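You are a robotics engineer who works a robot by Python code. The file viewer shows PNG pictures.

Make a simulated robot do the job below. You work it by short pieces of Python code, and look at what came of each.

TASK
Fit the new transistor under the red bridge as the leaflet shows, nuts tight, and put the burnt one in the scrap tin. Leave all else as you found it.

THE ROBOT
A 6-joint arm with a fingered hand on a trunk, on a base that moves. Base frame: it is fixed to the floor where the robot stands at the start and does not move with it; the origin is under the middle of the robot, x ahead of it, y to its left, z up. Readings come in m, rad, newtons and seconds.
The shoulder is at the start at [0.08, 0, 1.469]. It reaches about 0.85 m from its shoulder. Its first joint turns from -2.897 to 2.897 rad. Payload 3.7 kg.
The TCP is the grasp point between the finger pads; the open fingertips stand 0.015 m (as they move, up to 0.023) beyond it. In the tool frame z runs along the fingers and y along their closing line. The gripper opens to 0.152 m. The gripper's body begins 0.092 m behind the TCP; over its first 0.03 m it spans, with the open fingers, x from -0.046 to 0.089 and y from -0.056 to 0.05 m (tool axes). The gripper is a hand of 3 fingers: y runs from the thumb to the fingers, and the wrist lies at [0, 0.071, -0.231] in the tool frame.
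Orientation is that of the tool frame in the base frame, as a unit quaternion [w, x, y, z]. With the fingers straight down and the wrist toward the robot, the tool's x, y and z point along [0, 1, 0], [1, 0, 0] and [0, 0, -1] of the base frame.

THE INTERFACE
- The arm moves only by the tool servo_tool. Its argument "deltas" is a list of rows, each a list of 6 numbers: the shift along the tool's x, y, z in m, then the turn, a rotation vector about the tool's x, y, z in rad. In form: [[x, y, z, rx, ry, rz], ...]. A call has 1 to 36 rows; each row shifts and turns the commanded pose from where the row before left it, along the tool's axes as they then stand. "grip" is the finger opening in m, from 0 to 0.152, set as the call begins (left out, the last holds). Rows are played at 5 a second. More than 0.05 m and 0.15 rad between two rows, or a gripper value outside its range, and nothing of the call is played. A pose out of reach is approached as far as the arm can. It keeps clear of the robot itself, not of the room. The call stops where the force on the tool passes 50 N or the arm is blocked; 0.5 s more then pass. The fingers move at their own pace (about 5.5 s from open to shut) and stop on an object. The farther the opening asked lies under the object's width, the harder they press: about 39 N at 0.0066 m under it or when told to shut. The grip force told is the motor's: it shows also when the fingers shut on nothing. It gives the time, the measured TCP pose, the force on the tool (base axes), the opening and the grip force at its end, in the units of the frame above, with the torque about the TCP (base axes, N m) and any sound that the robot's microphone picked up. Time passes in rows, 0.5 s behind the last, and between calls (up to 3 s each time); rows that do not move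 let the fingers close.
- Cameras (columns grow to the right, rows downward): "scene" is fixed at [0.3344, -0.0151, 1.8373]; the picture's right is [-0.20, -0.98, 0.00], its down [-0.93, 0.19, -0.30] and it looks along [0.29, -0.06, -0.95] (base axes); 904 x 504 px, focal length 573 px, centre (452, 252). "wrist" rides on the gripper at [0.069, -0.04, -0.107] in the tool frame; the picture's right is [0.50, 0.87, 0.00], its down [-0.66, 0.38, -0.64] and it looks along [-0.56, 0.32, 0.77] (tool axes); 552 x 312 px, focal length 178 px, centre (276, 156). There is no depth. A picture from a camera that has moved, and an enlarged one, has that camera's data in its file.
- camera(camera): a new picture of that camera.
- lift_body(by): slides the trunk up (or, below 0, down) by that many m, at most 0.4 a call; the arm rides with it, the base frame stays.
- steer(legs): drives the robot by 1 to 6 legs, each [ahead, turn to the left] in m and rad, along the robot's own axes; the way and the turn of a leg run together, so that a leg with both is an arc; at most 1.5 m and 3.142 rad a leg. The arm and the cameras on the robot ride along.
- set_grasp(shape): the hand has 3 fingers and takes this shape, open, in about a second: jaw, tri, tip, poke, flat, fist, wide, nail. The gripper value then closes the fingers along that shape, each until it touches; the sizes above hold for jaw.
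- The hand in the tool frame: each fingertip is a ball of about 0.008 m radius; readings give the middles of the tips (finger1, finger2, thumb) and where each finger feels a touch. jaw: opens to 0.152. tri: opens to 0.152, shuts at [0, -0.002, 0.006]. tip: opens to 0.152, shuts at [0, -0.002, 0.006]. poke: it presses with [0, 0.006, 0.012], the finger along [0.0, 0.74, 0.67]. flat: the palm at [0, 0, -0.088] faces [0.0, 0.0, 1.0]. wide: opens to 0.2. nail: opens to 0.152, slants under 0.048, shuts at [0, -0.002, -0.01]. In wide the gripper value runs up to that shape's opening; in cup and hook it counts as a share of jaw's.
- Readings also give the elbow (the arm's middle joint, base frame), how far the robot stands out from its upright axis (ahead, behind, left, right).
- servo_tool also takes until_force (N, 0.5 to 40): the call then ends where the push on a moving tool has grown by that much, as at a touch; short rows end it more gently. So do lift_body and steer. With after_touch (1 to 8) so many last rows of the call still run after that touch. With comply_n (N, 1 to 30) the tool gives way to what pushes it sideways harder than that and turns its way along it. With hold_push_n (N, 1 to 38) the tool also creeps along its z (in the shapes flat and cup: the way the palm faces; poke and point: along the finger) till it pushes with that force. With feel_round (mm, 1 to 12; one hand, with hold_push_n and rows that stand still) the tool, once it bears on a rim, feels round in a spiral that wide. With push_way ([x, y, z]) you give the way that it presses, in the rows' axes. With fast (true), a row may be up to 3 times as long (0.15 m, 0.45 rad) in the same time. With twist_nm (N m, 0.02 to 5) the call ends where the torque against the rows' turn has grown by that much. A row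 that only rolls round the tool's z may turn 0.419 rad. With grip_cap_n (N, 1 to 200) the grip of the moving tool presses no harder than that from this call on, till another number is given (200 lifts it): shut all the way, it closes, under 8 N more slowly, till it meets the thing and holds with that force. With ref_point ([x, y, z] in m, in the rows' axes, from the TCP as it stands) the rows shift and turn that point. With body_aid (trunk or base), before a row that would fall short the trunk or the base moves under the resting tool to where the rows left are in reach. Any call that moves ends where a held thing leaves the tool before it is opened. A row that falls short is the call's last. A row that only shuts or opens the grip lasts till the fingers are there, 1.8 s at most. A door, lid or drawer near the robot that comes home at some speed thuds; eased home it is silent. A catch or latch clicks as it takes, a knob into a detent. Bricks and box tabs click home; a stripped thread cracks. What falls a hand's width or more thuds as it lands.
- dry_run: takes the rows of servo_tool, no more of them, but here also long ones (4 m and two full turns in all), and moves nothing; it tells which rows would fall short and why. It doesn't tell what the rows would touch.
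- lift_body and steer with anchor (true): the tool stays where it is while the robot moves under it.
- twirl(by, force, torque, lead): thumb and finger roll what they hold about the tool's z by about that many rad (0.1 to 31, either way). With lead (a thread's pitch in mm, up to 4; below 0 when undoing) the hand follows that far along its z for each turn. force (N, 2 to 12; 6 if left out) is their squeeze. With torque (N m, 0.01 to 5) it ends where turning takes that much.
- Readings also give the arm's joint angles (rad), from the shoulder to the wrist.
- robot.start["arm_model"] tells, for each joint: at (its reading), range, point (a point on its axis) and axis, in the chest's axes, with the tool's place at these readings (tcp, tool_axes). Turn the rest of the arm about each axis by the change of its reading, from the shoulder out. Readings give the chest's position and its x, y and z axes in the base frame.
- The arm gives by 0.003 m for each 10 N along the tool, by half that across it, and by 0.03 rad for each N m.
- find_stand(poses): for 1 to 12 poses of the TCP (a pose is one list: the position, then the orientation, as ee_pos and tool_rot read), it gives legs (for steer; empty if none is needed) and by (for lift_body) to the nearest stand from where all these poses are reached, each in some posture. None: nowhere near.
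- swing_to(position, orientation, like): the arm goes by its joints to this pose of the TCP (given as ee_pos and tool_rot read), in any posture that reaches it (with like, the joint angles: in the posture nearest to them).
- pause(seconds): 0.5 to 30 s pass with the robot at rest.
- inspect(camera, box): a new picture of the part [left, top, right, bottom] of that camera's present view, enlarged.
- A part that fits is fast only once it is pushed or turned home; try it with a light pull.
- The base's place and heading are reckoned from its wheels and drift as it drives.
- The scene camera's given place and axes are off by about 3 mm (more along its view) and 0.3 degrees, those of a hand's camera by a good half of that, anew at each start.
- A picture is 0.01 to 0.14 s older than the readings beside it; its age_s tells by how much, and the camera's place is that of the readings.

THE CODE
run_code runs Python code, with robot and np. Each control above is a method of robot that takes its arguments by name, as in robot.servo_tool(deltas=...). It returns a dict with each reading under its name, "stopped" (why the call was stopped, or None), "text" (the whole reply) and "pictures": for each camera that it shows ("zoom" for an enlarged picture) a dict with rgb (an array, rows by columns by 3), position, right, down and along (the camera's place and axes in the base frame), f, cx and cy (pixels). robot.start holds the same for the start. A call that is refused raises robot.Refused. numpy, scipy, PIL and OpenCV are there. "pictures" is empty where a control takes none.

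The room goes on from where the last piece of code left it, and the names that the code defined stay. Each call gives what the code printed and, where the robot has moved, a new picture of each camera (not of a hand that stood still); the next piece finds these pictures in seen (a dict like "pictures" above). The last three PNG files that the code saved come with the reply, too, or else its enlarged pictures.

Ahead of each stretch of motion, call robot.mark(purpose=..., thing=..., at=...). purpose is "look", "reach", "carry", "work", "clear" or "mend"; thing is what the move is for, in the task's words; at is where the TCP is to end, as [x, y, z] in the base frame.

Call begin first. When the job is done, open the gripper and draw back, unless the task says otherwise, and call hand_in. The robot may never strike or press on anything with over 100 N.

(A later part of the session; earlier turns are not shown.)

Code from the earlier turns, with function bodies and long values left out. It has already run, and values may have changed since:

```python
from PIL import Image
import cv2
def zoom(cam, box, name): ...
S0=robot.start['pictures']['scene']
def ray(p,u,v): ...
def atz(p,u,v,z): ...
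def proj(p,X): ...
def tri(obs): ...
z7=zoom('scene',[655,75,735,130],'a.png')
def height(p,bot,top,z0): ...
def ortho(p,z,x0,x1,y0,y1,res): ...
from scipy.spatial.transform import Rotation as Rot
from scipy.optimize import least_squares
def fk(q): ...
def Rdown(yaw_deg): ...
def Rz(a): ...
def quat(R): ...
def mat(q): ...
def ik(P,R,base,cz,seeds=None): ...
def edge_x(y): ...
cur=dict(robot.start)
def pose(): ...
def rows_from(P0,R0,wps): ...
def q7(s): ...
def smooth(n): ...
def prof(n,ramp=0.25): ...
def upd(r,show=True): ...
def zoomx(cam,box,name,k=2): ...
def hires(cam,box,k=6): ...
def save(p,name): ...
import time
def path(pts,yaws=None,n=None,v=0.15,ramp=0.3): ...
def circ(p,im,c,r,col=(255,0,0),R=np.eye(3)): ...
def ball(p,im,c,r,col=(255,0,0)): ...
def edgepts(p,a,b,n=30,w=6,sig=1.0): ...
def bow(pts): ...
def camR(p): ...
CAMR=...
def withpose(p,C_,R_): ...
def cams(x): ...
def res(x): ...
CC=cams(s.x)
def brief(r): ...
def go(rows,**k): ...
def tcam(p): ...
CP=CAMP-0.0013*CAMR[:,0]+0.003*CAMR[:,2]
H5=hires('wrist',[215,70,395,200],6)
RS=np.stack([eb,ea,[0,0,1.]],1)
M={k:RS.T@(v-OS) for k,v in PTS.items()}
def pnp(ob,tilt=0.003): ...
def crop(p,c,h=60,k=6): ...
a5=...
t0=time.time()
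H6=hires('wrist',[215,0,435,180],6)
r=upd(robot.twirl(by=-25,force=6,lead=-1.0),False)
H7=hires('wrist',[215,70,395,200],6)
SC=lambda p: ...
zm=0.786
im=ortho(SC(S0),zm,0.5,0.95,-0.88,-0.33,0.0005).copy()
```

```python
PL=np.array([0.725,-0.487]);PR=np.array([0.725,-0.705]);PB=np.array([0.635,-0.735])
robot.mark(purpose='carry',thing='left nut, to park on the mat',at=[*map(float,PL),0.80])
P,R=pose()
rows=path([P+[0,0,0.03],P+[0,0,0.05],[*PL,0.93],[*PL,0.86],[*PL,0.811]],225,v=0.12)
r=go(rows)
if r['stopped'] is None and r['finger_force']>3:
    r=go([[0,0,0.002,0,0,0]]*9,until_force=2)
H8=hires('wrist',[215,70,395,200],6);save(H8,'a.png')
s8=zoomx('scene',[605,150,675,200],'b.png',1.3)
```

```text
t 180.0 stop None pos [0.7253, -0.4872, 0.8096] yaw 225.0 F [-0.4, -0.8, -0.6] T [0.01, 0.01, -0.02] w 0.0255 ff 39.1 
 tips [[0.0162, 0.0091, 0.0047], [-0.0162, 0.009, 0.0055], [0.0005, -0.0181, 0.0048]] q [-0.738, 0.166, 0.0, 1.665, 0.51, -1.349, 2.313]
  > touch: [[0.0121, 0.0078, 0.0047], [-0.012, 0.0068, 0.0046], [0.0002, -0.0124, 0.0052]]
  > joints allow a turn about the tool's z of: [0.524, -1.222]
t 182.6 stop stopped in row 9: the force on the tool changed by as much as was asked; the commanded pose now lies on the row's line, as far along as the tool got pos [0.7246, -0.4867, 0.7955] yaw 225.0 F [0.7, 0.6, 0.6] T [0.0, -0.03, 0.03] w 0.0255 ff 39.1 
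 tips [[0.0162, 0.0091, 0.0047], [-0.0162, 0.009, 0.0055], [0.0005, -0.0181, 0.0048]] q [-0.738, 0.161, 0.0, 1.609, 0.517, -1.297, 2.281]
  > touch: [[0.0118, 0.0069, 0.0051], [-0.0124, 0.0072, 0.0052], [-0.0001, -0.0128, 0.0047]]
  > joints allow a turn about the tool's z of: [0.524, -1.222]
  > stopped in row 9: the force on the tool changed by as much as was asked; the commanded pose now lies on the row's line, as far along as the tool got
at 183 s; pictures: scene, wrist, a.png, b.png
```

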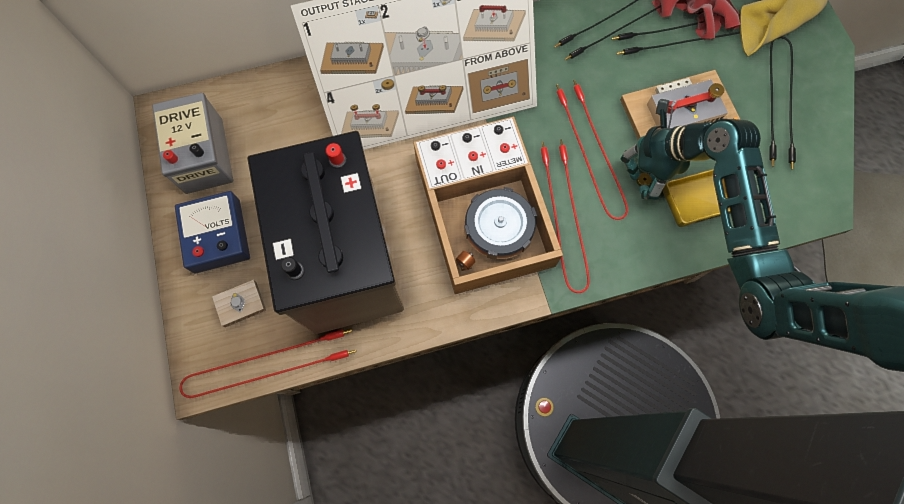

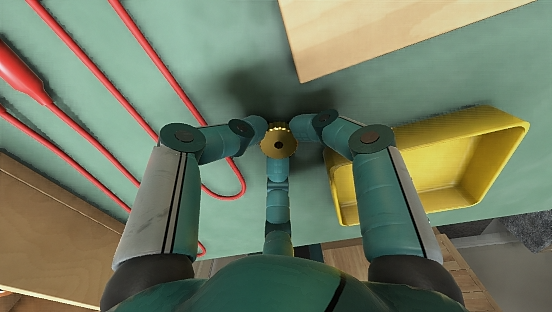

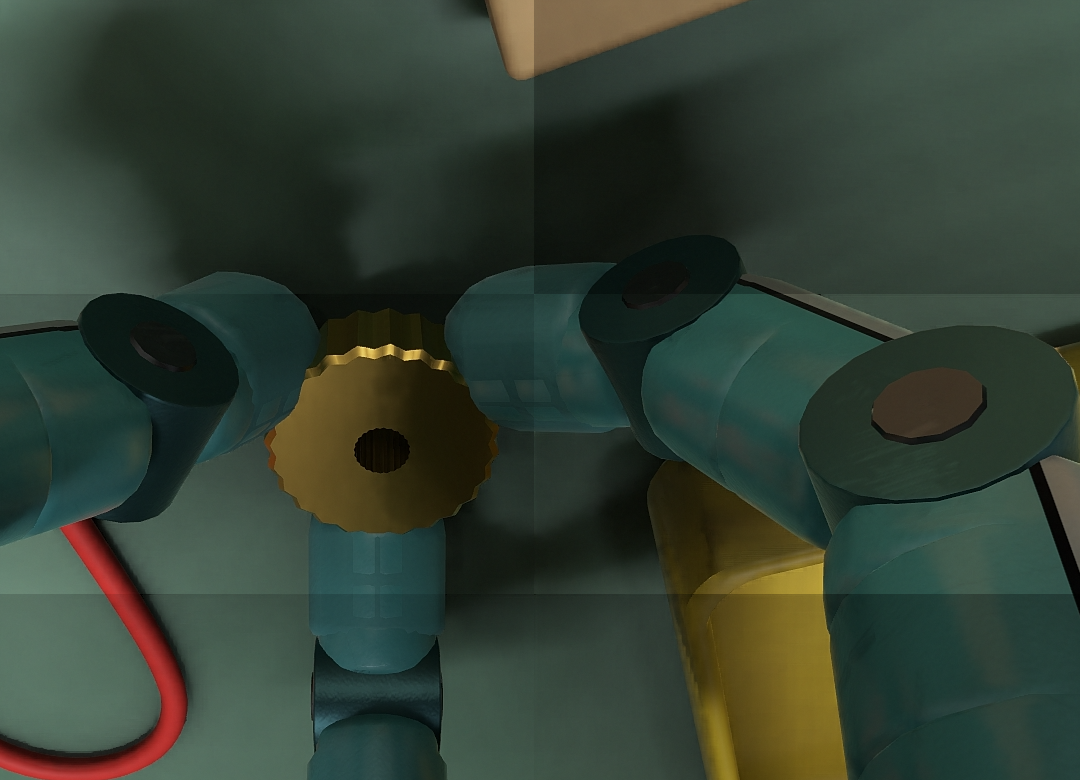

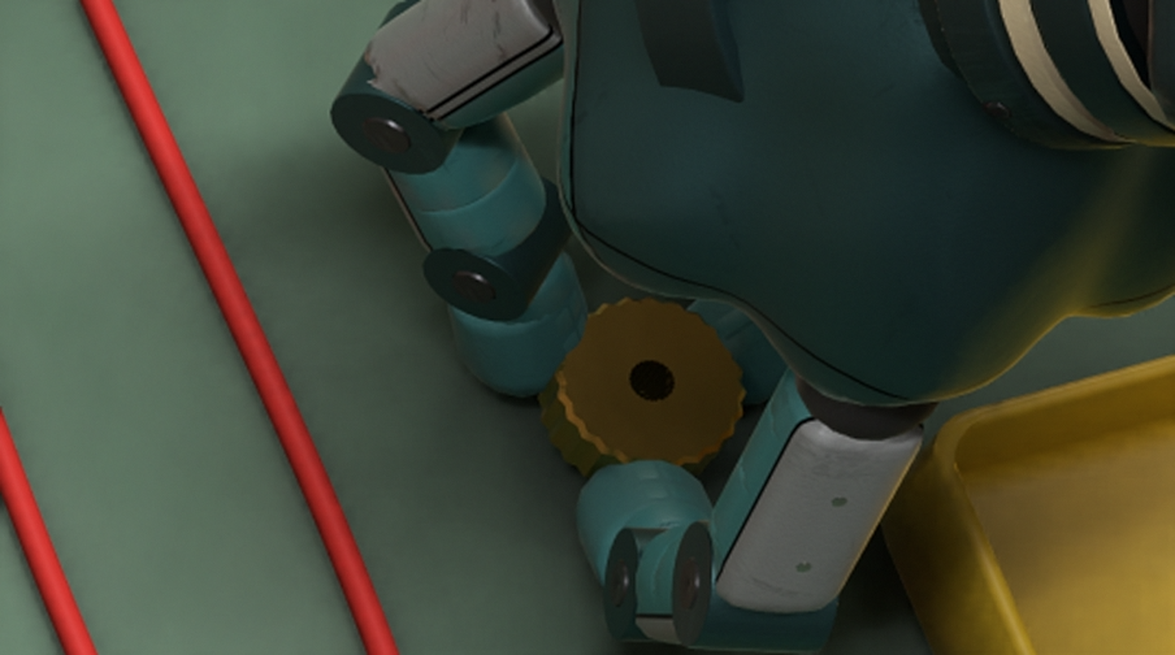

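```python
ZL=cur['ee_pos'][2]
robot.mark(purpose='clear',thing='left nut',at=[*map(float,PL),0.83])
r=go([[0,0,0,0,0,0]],grip=0.036,grip_cap_n=10)
H9=hires('wrist',[215,70,395,200],6);save(H9,'a.png')
s9=zoomx('scene',[605,150,675,200],'b.png',1.3)
s10=zoomx('scene',[655,75,735,130],'c.png',1.3)
```

```text
t 183.9 stop None pos [0.7246, -0.4867, 0.7957] yaw 225.0 F [0.7, 0.1, 1.8] T [0.01, 0.02, -0.01] w 0.0371 ff 0.1 
 tips [[0.0214, 0.0115, 0.0052], [-0.0201, 0.0119, 0.0055], [0.0001, -0.0241, 0.005]] q [-0.738, 0.161, 0.0, 1.609, 0.517, -1.299, 2.283]
  > mean force: [0.1, -0.25, 0.95]
  > touch: [-, [-0.0192, 0.0095, 0.0145], -]
  > joints allow a turn about the tool's z of: [0.524, -1.222]
at 184 s; pictures: scene, wrist, a.png, b.png, c.png
```

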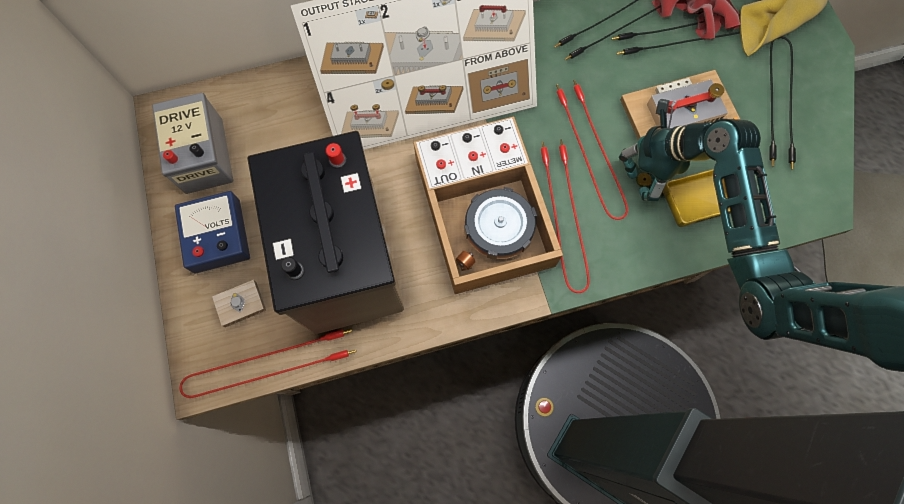

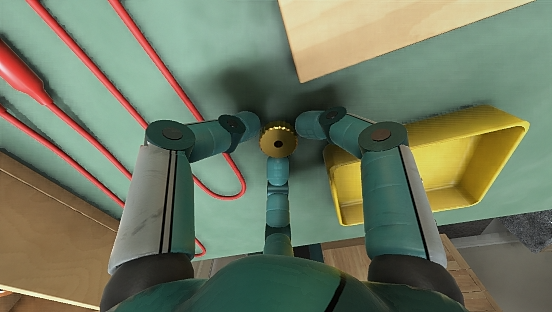

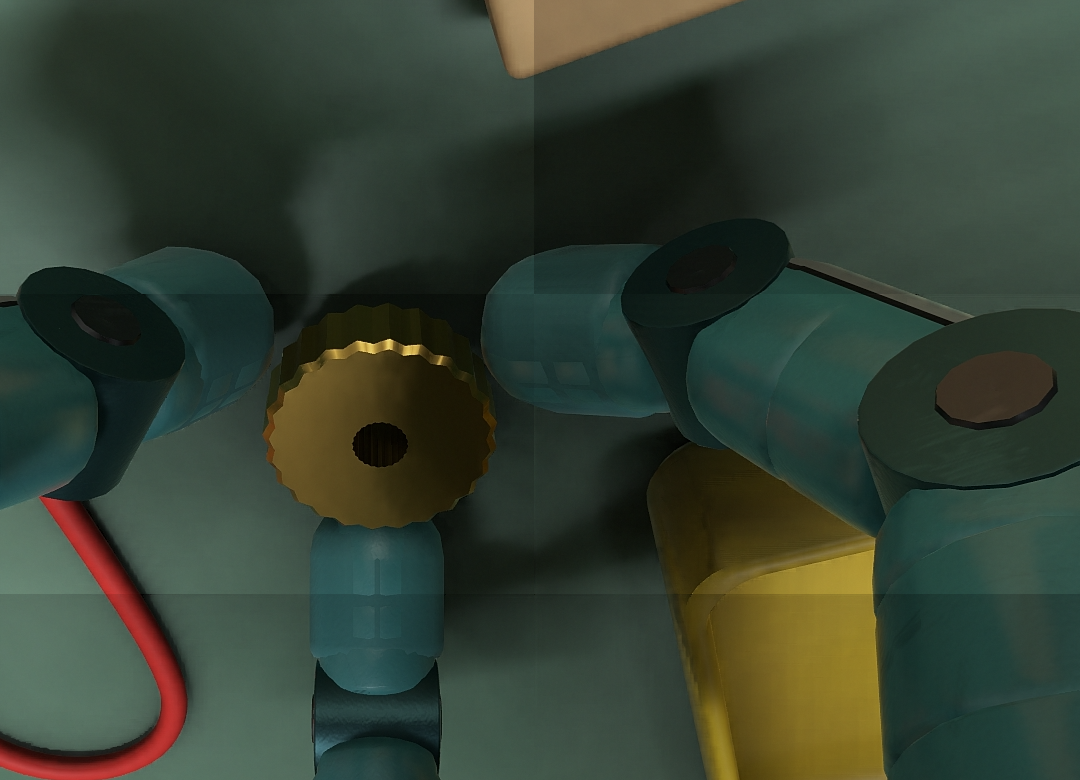

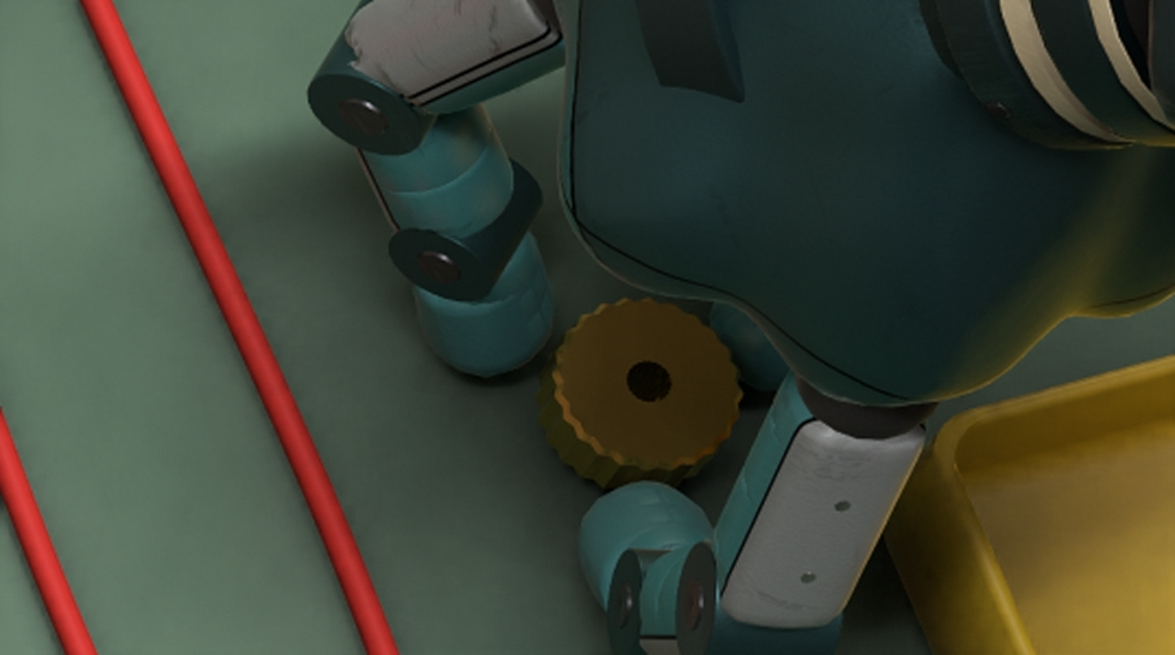

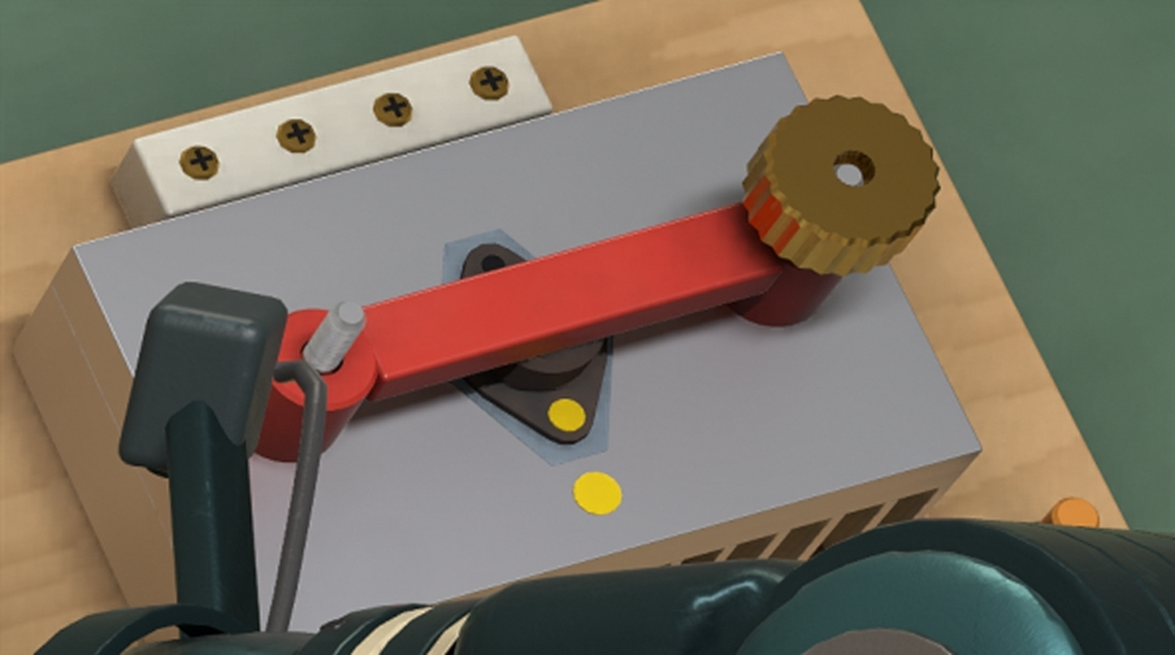

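```python
OS=np.array([0.8481,-0.6089,0.832])
def st(x,y,z): return OS+RS@np.array([x,y,z])
T=st(0,-0.044,0.035)
robot.mark(purpose='reach',thing='right nut of the red bridge',at=[*map(float,T)])
P,R=pose()
rows=path([P+[0,0,0.08],P+[0,0,0.14],T+[-0.03,0.03,0.09],T+[0,0,0.06],T+[0,0,0.018]],192,v=0.14)
r=go(rows)
H10=hires('wrist',[150,20,390,200],5);save(H10,'a.png')
```

```text
t 187.8 stop None pos [0.8514, -0.6523, 0.8832] yaw 192.2 F [0.2, 0.0, 0.8] T [0.01, -0.01, 0.03] w 0.0363 ff 0.1 
 tips [[0.0219, 0.0131, 0.0058], [-0.0217, 0.0125, 0.0061], [0.0, -0.0257, 0.0063]] q [-0.475, 0.606, 0.0, 1.236, 0.353, -1.234, 2.597]
  > joints allow a turn about the tool's z of: [0.349, -1.222]
at 188 s; pictures: scene, wrist, a.png
```

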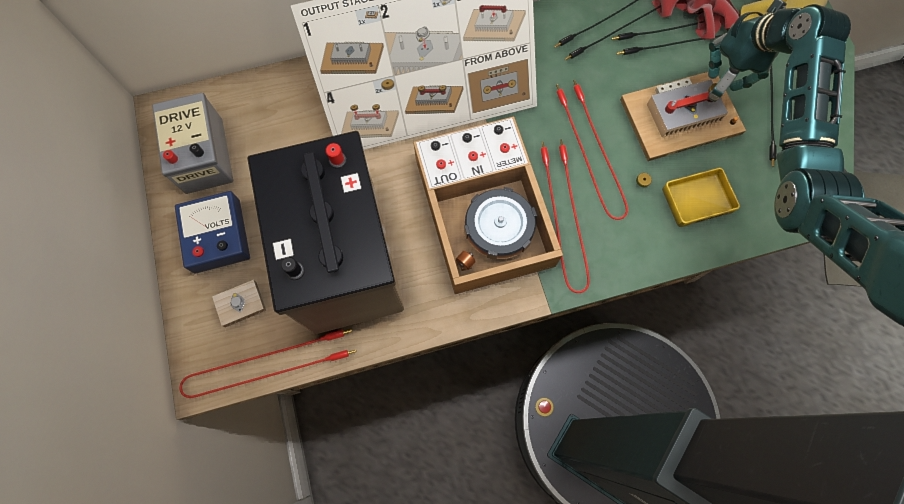

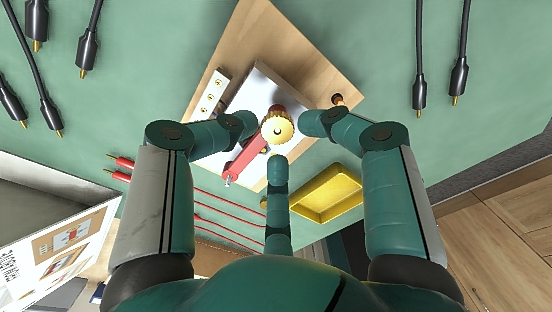

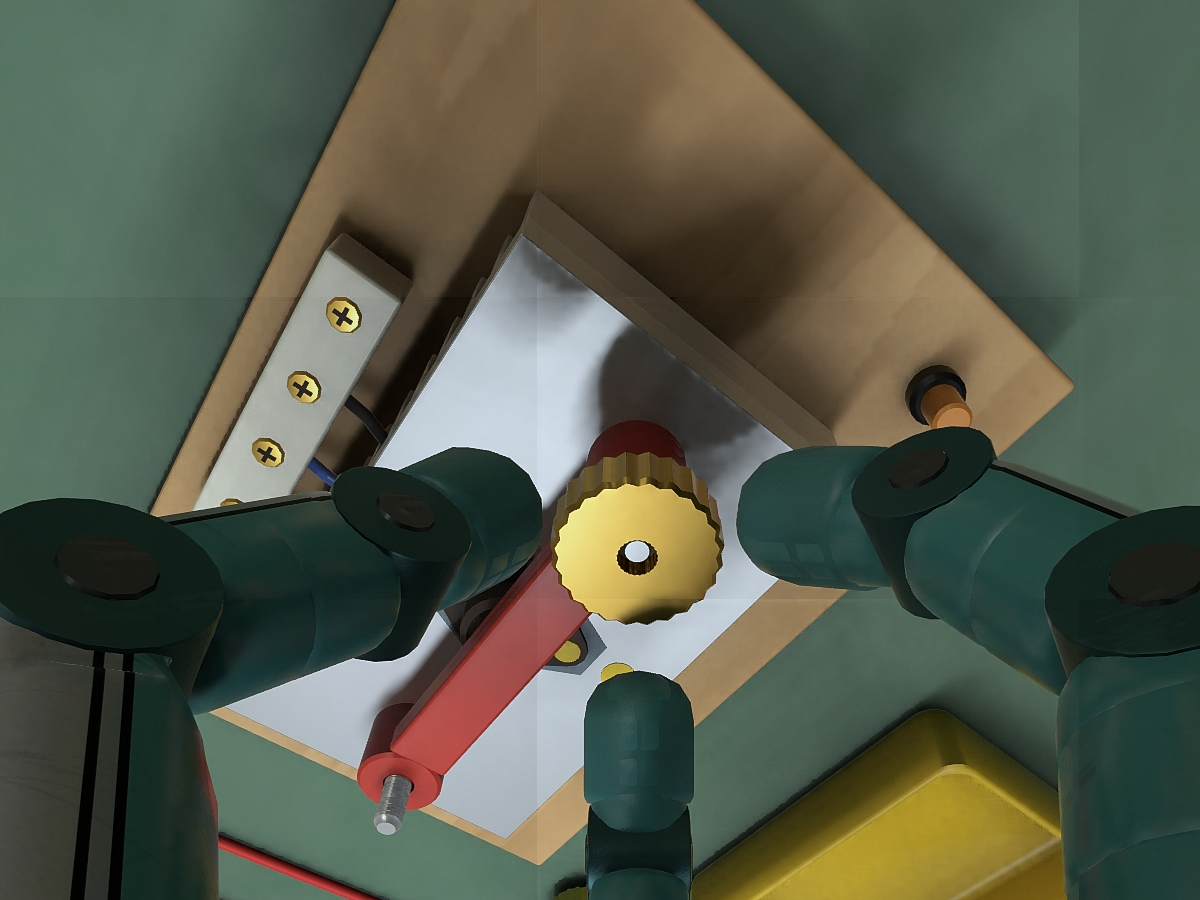

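```python
M.update(nutR=[0,-.0443,.033],nutL=[0,.0443,.033],studL=[0,.0443,.031],studR=[0,-.0443,.031])
a10=pnp([(H10,'sBR',(523,235)),(H10,'sFL',(507,839)),(H10,'nutR',(637.5,558)),(H10,'studL',(386.5,829)),(H10,'mFR',(607,648)),(H10,'mFL',(581,675))],tilt=0.01)
c=withpose(H10,a10[0]+a10[1]@CP,a10[1]@CAMR)
for z in (0.018,0.020,0.021,0.023): print(z,atz(c,400,782,z)*1e3)
print(st(*a10[0]),cur['ee_pos'])
```

```text
tcp in stage mm [  0.5456 -45.0176  52.8136] yaw 187.72 z axis [ 0.0029  0.0035 -1.    ] res [-0.7  0.  -0.4  0.2  0.7  0.   0.  -0.7  0.1  0.2  0.2  0.2  0.2 -0.4]
0.018 [ 0.1241 43.4271 18.    ]
0.02 [ 0.8236 41.2847 20.    ]
0.021 [ 1.1733 40.2136 21.    ]
0.023 [ 1.8728 38.0713 23.    ]
[ 0.8523 -0.6537  0.8848] [0.8514, -0.6523, 0.8832]
at 188 s; pictures: none, as the robot has not moved
```

```python
def rel(a,target,n=4,dyaw=0,level=False):
    """rows from the pose a (measured in the stage frame) to a target in that frame"""
    p,R=a;R1=Rz(np.radians(dyaw))@(Rdown(np.degrees(np.arctan2(R[1,1],R[0,1]))) if level else R)
    rv=Rot.from_matrix(R.T@R1).as_rotvec();d=np.array(target)-p
    return rows_from(p,R,[(p+d*np.array([min(1,1.6*s)]*2+[s]),R@Rot.from_rotvec(rv*min(1,1.6*s)).as_matrix()) for s in prof(n,0.3)])
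r=go(rel(a10,[0,-0.0443,0.035],5),until_force=4)
if r['stopped'] is None:
    robot.mark(purpose='work',thing='right nut of the red bridge',at=[*map(float,st(0,-0.044,0.042))])
    for i in range(2):
        r=upd(robot.twirl(by=-25,force=8 if i==0 else 6,lead=-1.0),False);brief(r)
        if r['stopped']: break
H11=hires('wrist',[150,20,390,200],5);save(H11,'a.png')
s11=zoomx('scene',[665,65,745,120],'b.png',1.3)
```

```text
t 189.2 stop None pos [0.8505, -0.652, 0.8665] yaw 192.3 F [0.7, 0.2, 0.2] T [-0.03, 0.01, -0.01] w 0.0363 ff 0.0 
 tips [[0.0219, 0.0131, 0.0058], [-0.0217, 0.0125, 0.0061], [0.0, -0.0257, 0.0063]] q [-0.475, 0.595, 0.0, 1.187, 0.36, -1.178, 2.576]
  > joints allow a turn about the tool's z of: [0.349, -1.222]
t 255.8 stop None pos [0.8525, -0.6521, 0.8669] yaw 242.1 F [-0.2, 0.3, -0.1] T [0.0, 0.02, -0.01] w 0.0364 ff 0.0 
 tips [[0.0221, 0.013, 0.0054], [-0.0227, 0.0133, 0.006], [0.0, -0.0257, 0.0063]] q [-0.419, 0.789, 0.0, 0.82, 0.684, -1.517, 1.674]
  > mean force: [0.24, 0.12, -0.05]
  > fingers rolled: -5.934
  > strokes: 8
t 318.6 stop None pos [0.8508, -0.6505, 0.8685] yaw 242.0 F [-0.5, 0.2, -0.1] T [-0.01, -0.02, -0.01] w 0.0316 ff 0.0 
 tips [[0.0201, 0.0122, 0.0054], [-0.0201, 0.0126, 0.0059], [0.0001, -0.0231, 0.0054]] q [-0.421, 0.789, 0.0, 0.827, 0.677, -1.52, 1.681]
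  > mean force: [-0.39, -0.04, -0.48]
  > fingers rolled: -6.283
  > strokes: 8
at 319 s; pictures: scene, wrist, a.png, b.png
```

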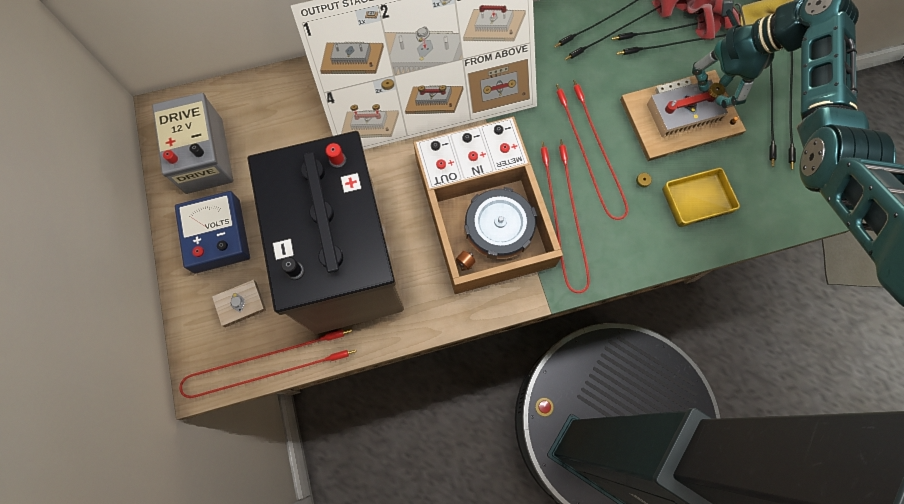

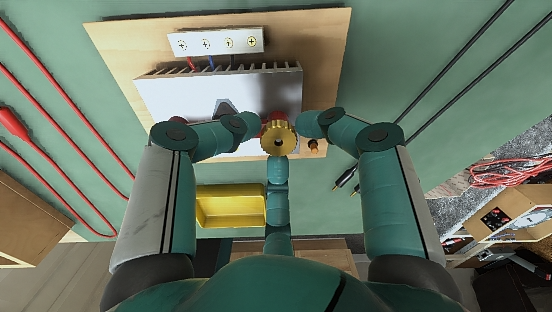

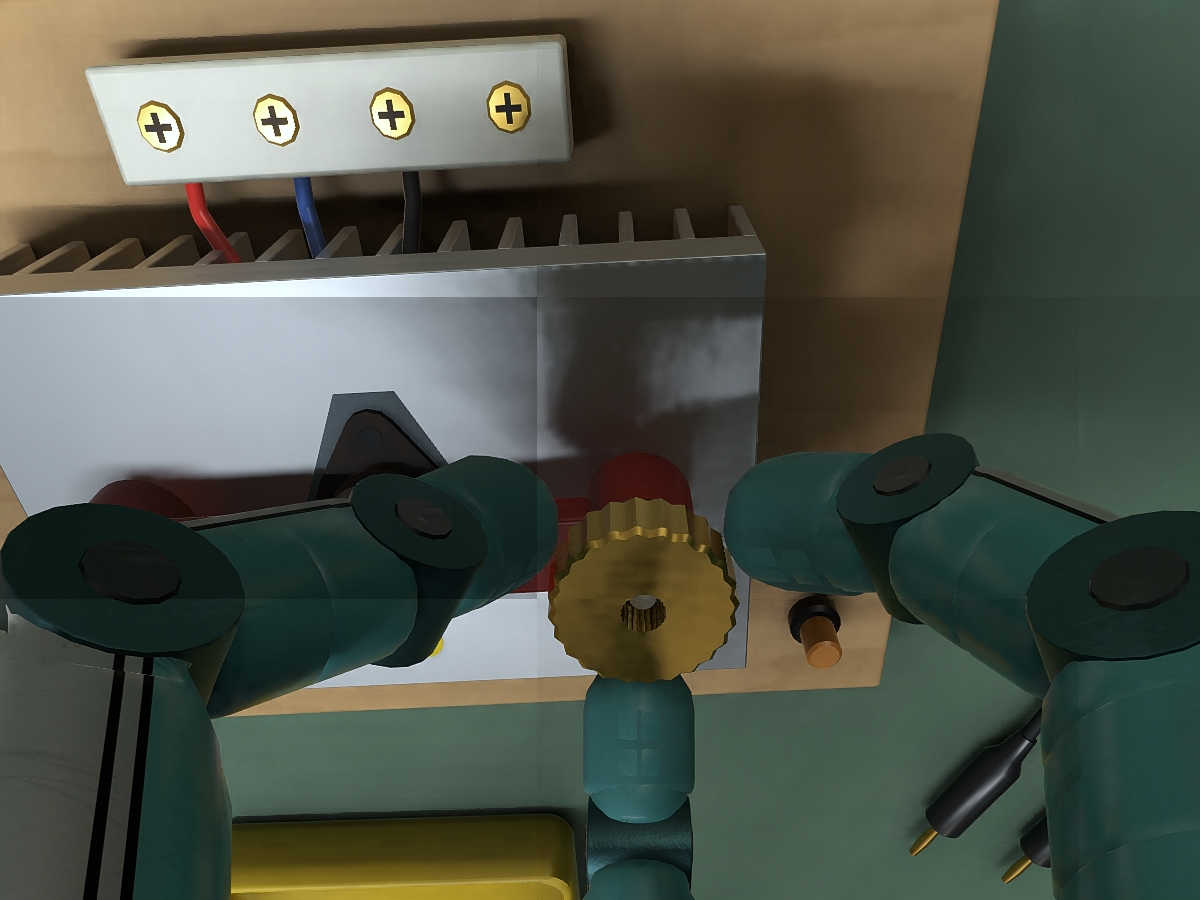

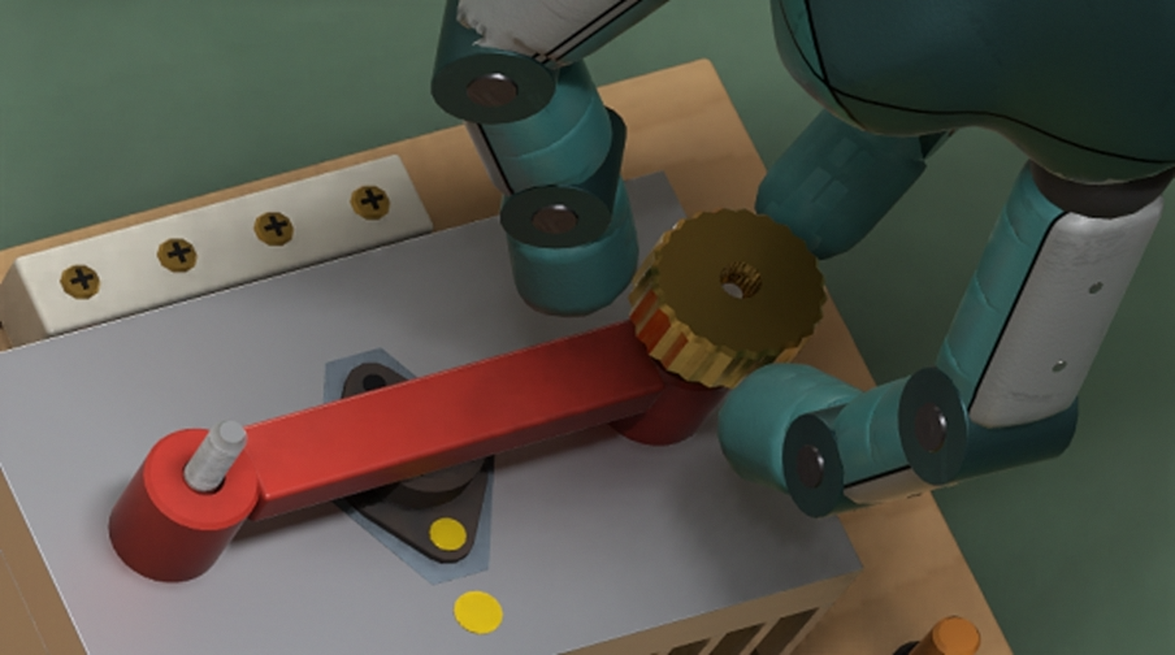

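```python
a11=pnp([(H11,'sBR',(766,254)),(H11,'sFR',(746,667)),(H11,'mBL',(332,395)),(H11,'mBR',(394,391))],tilt=0.01)
for i in range(2):
    r=upd(robot.twirl(by=-25,force=6,lead=-1.0),False);brief(r)
    if r['stopped']: break
H12=hires('wrist',[120,20,360,200],5);save(H12,'a.png')
s12=zoomx('scene',[665,65,745,120],'b.png',1.3)
s13=zoomx('scene',[625,168,665,192],'c.png',1)
```

```text
tcp in stage mm [ -0.1527 -43.2209  37.838 ] yaw 237.50 z axis [ 0.0039 -0.0209 -0.9998] res [ 0.1 -0.5 -0.4  0.2  0.7 -0.2 -0.5  0.6  0.1  0.4]
t 381.8 stop None pos [0.8508, -0.6509, 0.8687] yaw 242.9 F [-0.8, 0.5, 0.1] T [0.01, -0.03, 0.03] w 0.0329 ff 0.1 
 tips [[0.0228, 0.0132, 0.0074], [-0.023, 0.0128, 0.0064], [-0.0012, -0.0257, 0.0068]] q [-0.417, 0.792, 0.0, 0.82, 0.684, -1.527, 1.662]
  > mean force: [-0.42, 0.06, -0.1]
  > fingers rolled: -6.283
  > strokes: 8
t 403.0 stop it has come off its thread and is still held pos [0.8511, -0.6506, 0.8739] yaw 242.9 F [0.4, -0.4, -1.3] T [0.0, -0.01, -0.01] w 0.0234 ff 5.5 
 tips [[0.0184, 0.0096, 0.0063], [-0.0155, 0.0098, 0.0056], [-0.0001, -0.0204, 0.0058]] q [-0.419, 0.773, 0.0, 0.876, 0.681, -1.546, 1.682]
  > touch: [[0.0123, 0.0071, 0.0057], [-0.011, 0.0061, 0.0063], [-0.0008, -0.0135, 0.0058]]
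  > fingers rolled: -2.618
  > strokes: 3
  > stopped: it has come off its thread and is still held
at 403 s; pictures: scene, wrist, a.png, b.png, c.png
```

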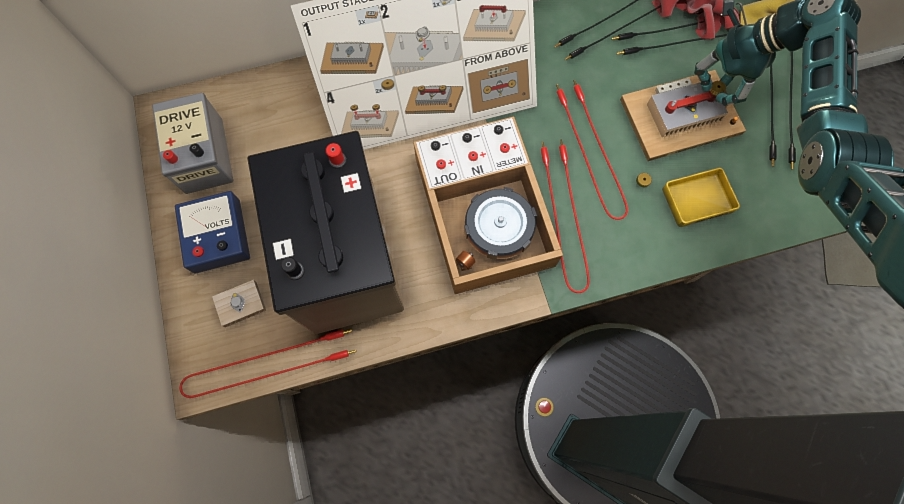

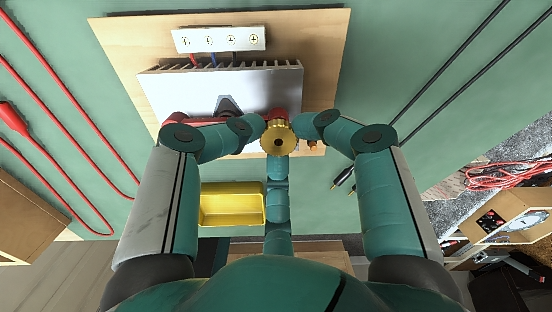

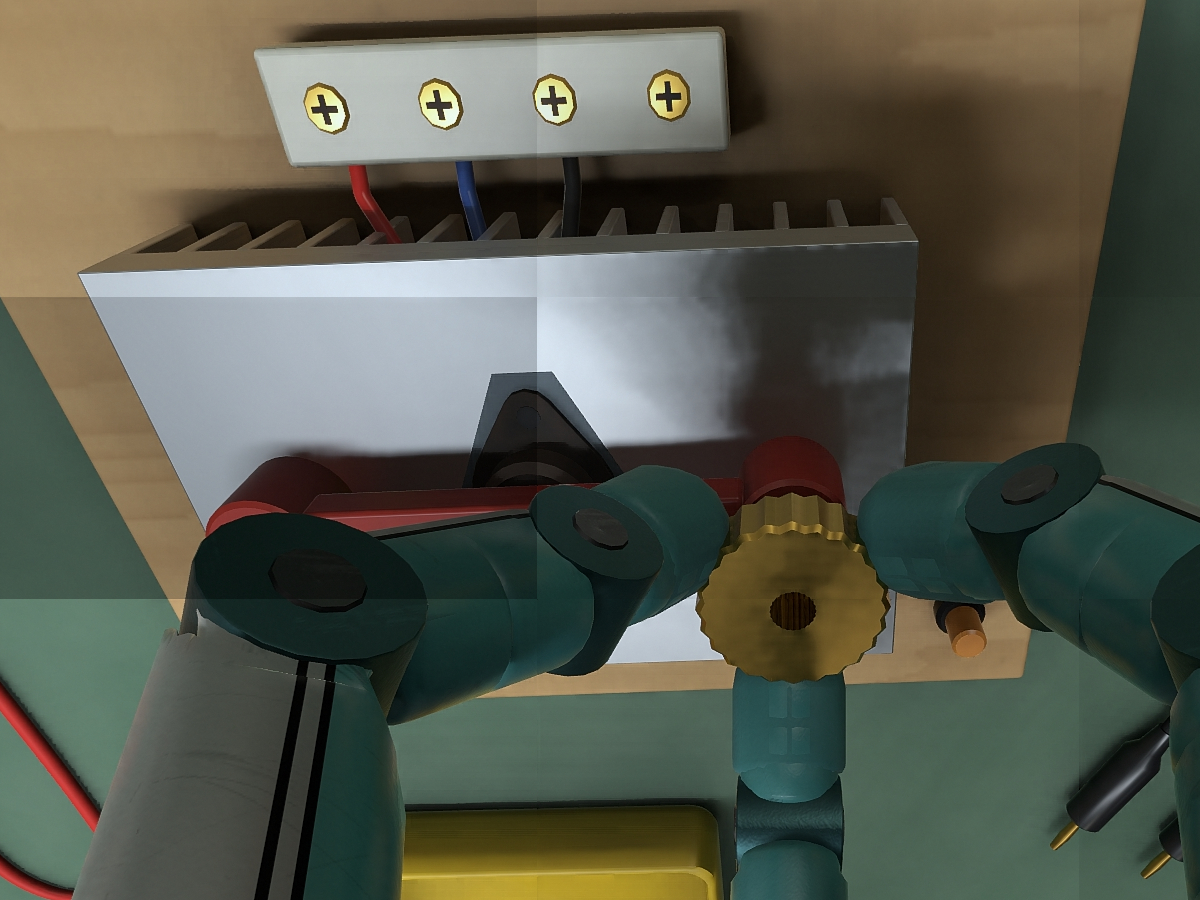

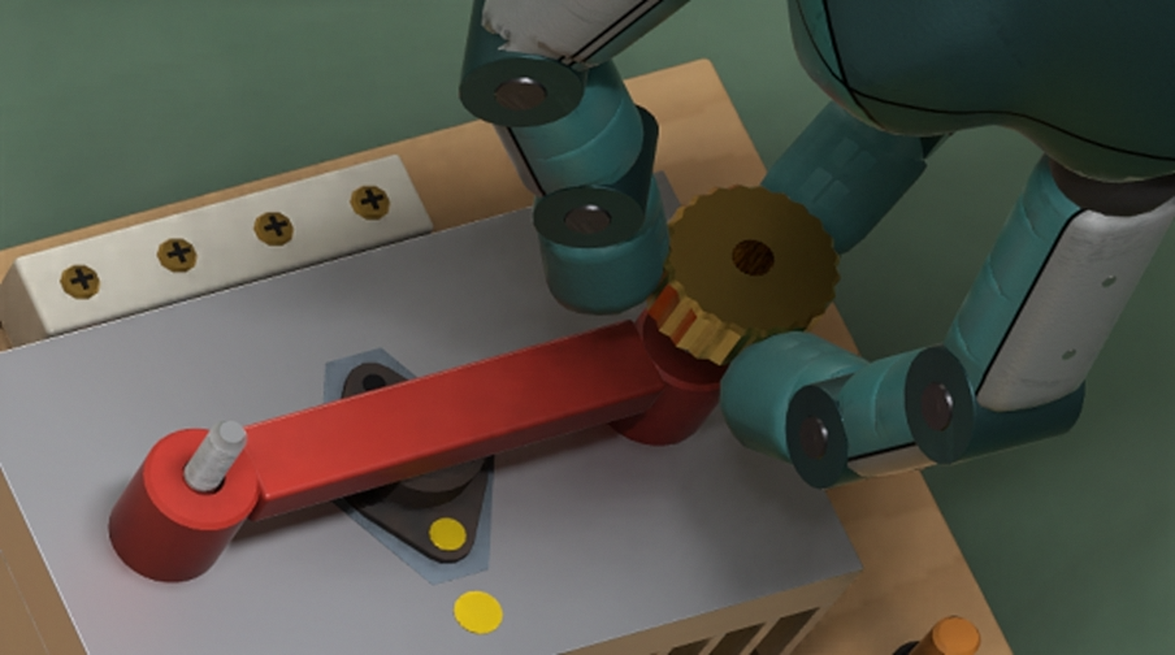

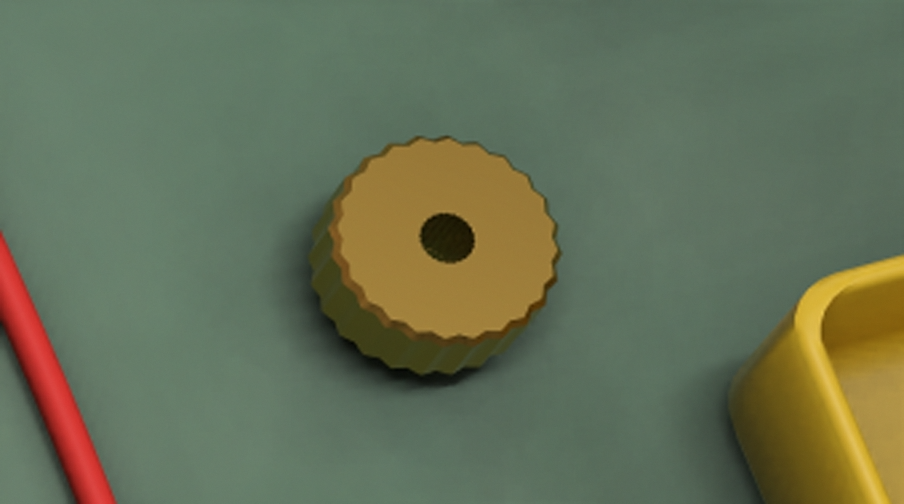

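```python
a12=pnp([(H12,'sBR',(918,241)),(H12,'sBL',(78,274)),(H12,'sFR',(893,653)),(H12,'mBL',(491,374)),(H12,'mBR',(552,372))],tilt=0.01)
P,R=pose();print((RS.T@R)[:,2])
robot.mark(purpose='carry',thing='right nut, to park on the mat',at=[*map(float,PR),0.796])
rows=path([P+[0,0,0.03],P+[0,0,0.05],[*PR,0.93],[*PR,0.86],[*PR,0.805]],215,v=0.12)
r=go(rows,grip_cap_n=10)
if r['stopped'] is None and r['width']>0.02:
    r=go([[0,0,0.002,0,0,0]]*8,until_force=2)
H13=hires('wrist',[215,70,395,200],6);save(H13,'a.png')
```

```text
tcp in stage mm [ -1.4755 -42.8657  42.4652] yaw 238.24 z axis [ 0.0165 -0.0194 -0.9997] res [-0.1 -0.4 -0.1 -0.3 -0.1  0.   0.8  0.5 -0.4  0.2  0.3  0.1]
[ 0.0178 -0.0227 -0.9996]
t 406.3 stop None pos [0.7244, -0.7052, 0.8052] yaw 215.0 F [-0.4, -0.3, -0.3] T [0.0, 0.02, 0.0] w 0.024 ff 10.2 
 tips [[0.0178, 0.01, 0.0056], [-0.0155, 0.0098, 0.0056], [-0.0001, -0.0204, 0.0058]] q [-0.206, 0.349, 0.0, 1.374, 0.642, -1.456, 1.958]
  > touch: [[0.0116, 0.0073, 0.0065], [-0.0111, 0.0063, 0.0059], [-0.0001, -0.014, 0.0061]]
  > joints allow a turn about the tool's z of: [0.873, -1.222]
t 408.2 stop stopped in row 7: the force on the tool changed by as much as was asked; the commanded pose now lies on the row's line, as far along as the tool got pos [0.7235, -0.7056, 0.795] yaw 215.0 F [1.1, -0.2, -0.2] T [0.03, 0.01, -0.02] w 0.024 ff 10.0 
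 tips [[0.0178, 0.01, 0.0056], [-0.0155, 0.0098, 0.0056], [-0.0001, -0.0204, 0.0058]] q [-0.206, 0.347, 0.0, 1.342, 0.646, -1.428, 1.939]
  > touch: [[0.0114, 0.0068, 0.0066], [-0.0103, 0.0054, 0.0063], [-0.0005, -0.0135, 0.0057]]
  > joints allow a turn about the tool's z of: [0.873, -5.061]
  > stopped in row 7: the force on the tool changed by as much as was asked; the commanded pose now lies on the row's line, as far along as the tool got
at 408 s; pictures: scene, wrist, a.png
```

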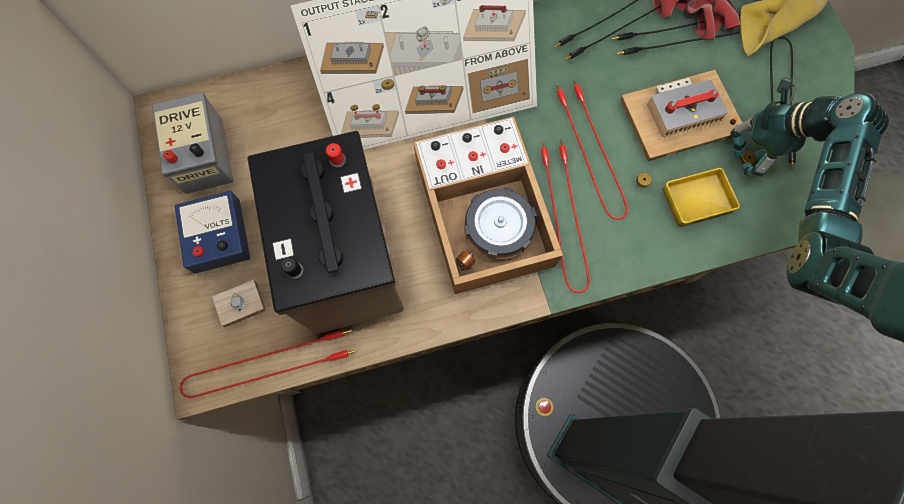

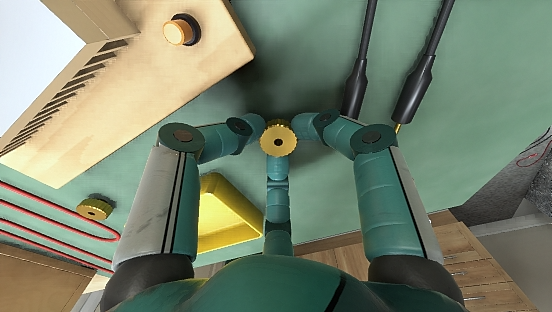

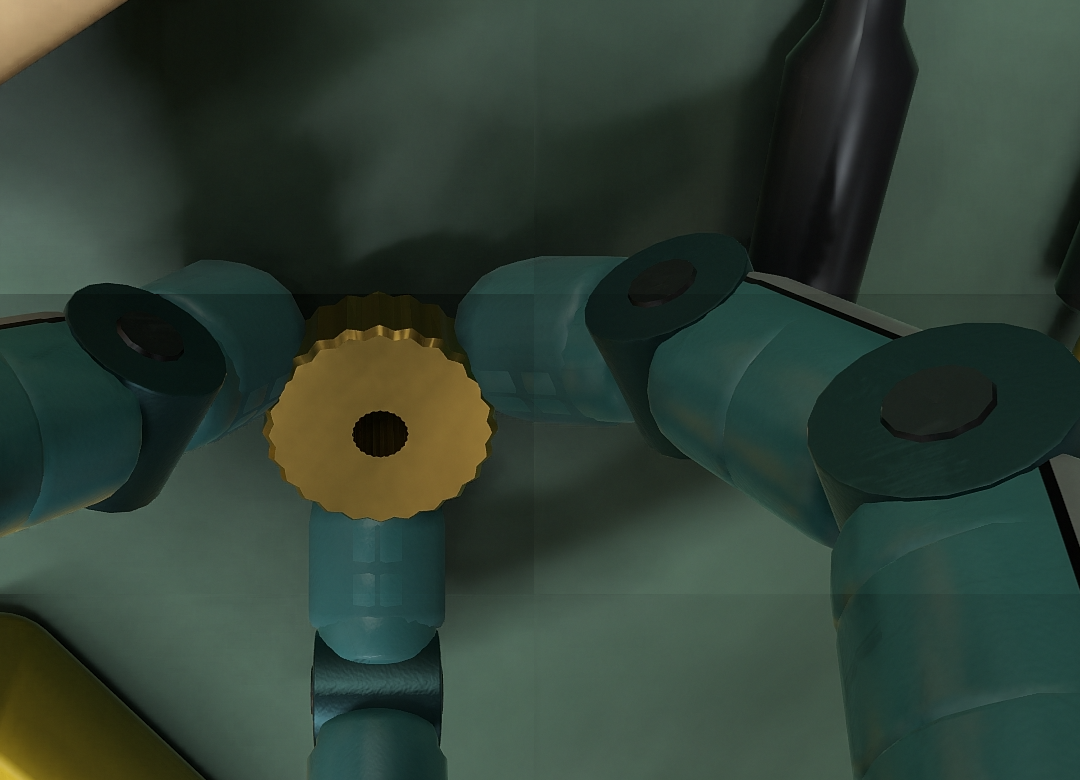

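```python
sb=robot.inspect(camera='scene',box=[655,80,725,122])['pictures']['zoom']
def up(p,k,box=None):
    q=dict(p);box=box or (0,0,p['rgb'].shape[1],p['rgb'].shape[0]);im=Image.fromarray(p['rgb']).crop(box)
    q['rgb']=np.array(im.resize((int(im.width*k),int(im.height*k)),Image.LANCZOS));q['f']=p['f']*k;q['cx']=(p['cx']-box[0])*k;q['cy']=(p['cy']-box[1])*k;return q
# scene camera in the stage frame
ob=[('sFR',(754.5,347.5)),('sBL',(58.5,189.5)),('sFL',(202.5,501.5)),('sBR',(602,40.5)),('dot',(460,379.5)),('studL',(269.5,240.5)),('studR',(653,134)),('mBL',(342.5,187.5)),('mBR',(385.5,176.5))]
def f(x):
    c=withpose(z7,x[:3],Rot.from_rotvec(x[3:]).as_matrix()@RS.T@camR(CC['z7']))
    return np.r_[np.concatenate([proj(c,M[k])-np.array(uv) for k,uv in ob]),x[3:]/0.005]
s=least_squares(f,np.r_[RS.T@(CC['z7']['position']-OS),0,0,0],x_scale=1e-3);print(np.round(s.fun,1),s.x,RS.T@(CC['z7']['position']-OS))
SCp,SCR=s.x[:3],Rot.from_rotvec(s.x[3:]).as_matrix()@RS.T@camR(CC['z7'])
SS=lambda p: withpose(p,SCp,SCR)
WS=lambda p,a: withpose(p,a[0]+a[1]@CP,a[1]@CAMR)
def line(p,im,pts,col=(0,255,0),closed=False): cv2.polylines(im,[np.round((proj(p,np.array(pts))-0.5)*16).astype(np.int32)],closed,col,1,cv2.LINE_AA,4)
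def bright(im,g=0.6): return (255*(im/255.)**g).astype(np.uint8)
def ovl(p,name):
    im=bright(p['rgb'])
    for x in (-0.007,0.007):
        for z in (0.010,0.017): line(p,im,[[x,-0.036,z],[x,0.036,z]],(0,255,0) if z>0.012 else (0,255,255))
    for y in (-0.0443,0.0443):
        for z in (0,0.0175): circ(p,im,[0,y,z],0.0095,(0,0,255))
    for z in (0.002,0.009): circ(p,im,[0,0,z],0.0095,(255,255,0))
    save(im,name)
ovl(SS(up(sb,1.6)),'a.png');ovl(WS(up(H5,1.8,(280,0,1080,420)),a5),'b.png')
```

```text
[ 1.  -1.5 -1.1 -0.2 -0.5 -1.1 -0.5  0.4 -0.4 -0.3  0.5  0.3  0.6  1.5  0.7  0.7 -0.3  0.2  0.1  1.  -0.4] [-0.4591  0.6361  1.0066  0.0007  0.0048 -0.0021] [-0.4636  0.6318  1.0039]
at 408 s; pictures: a.png, b.png
```

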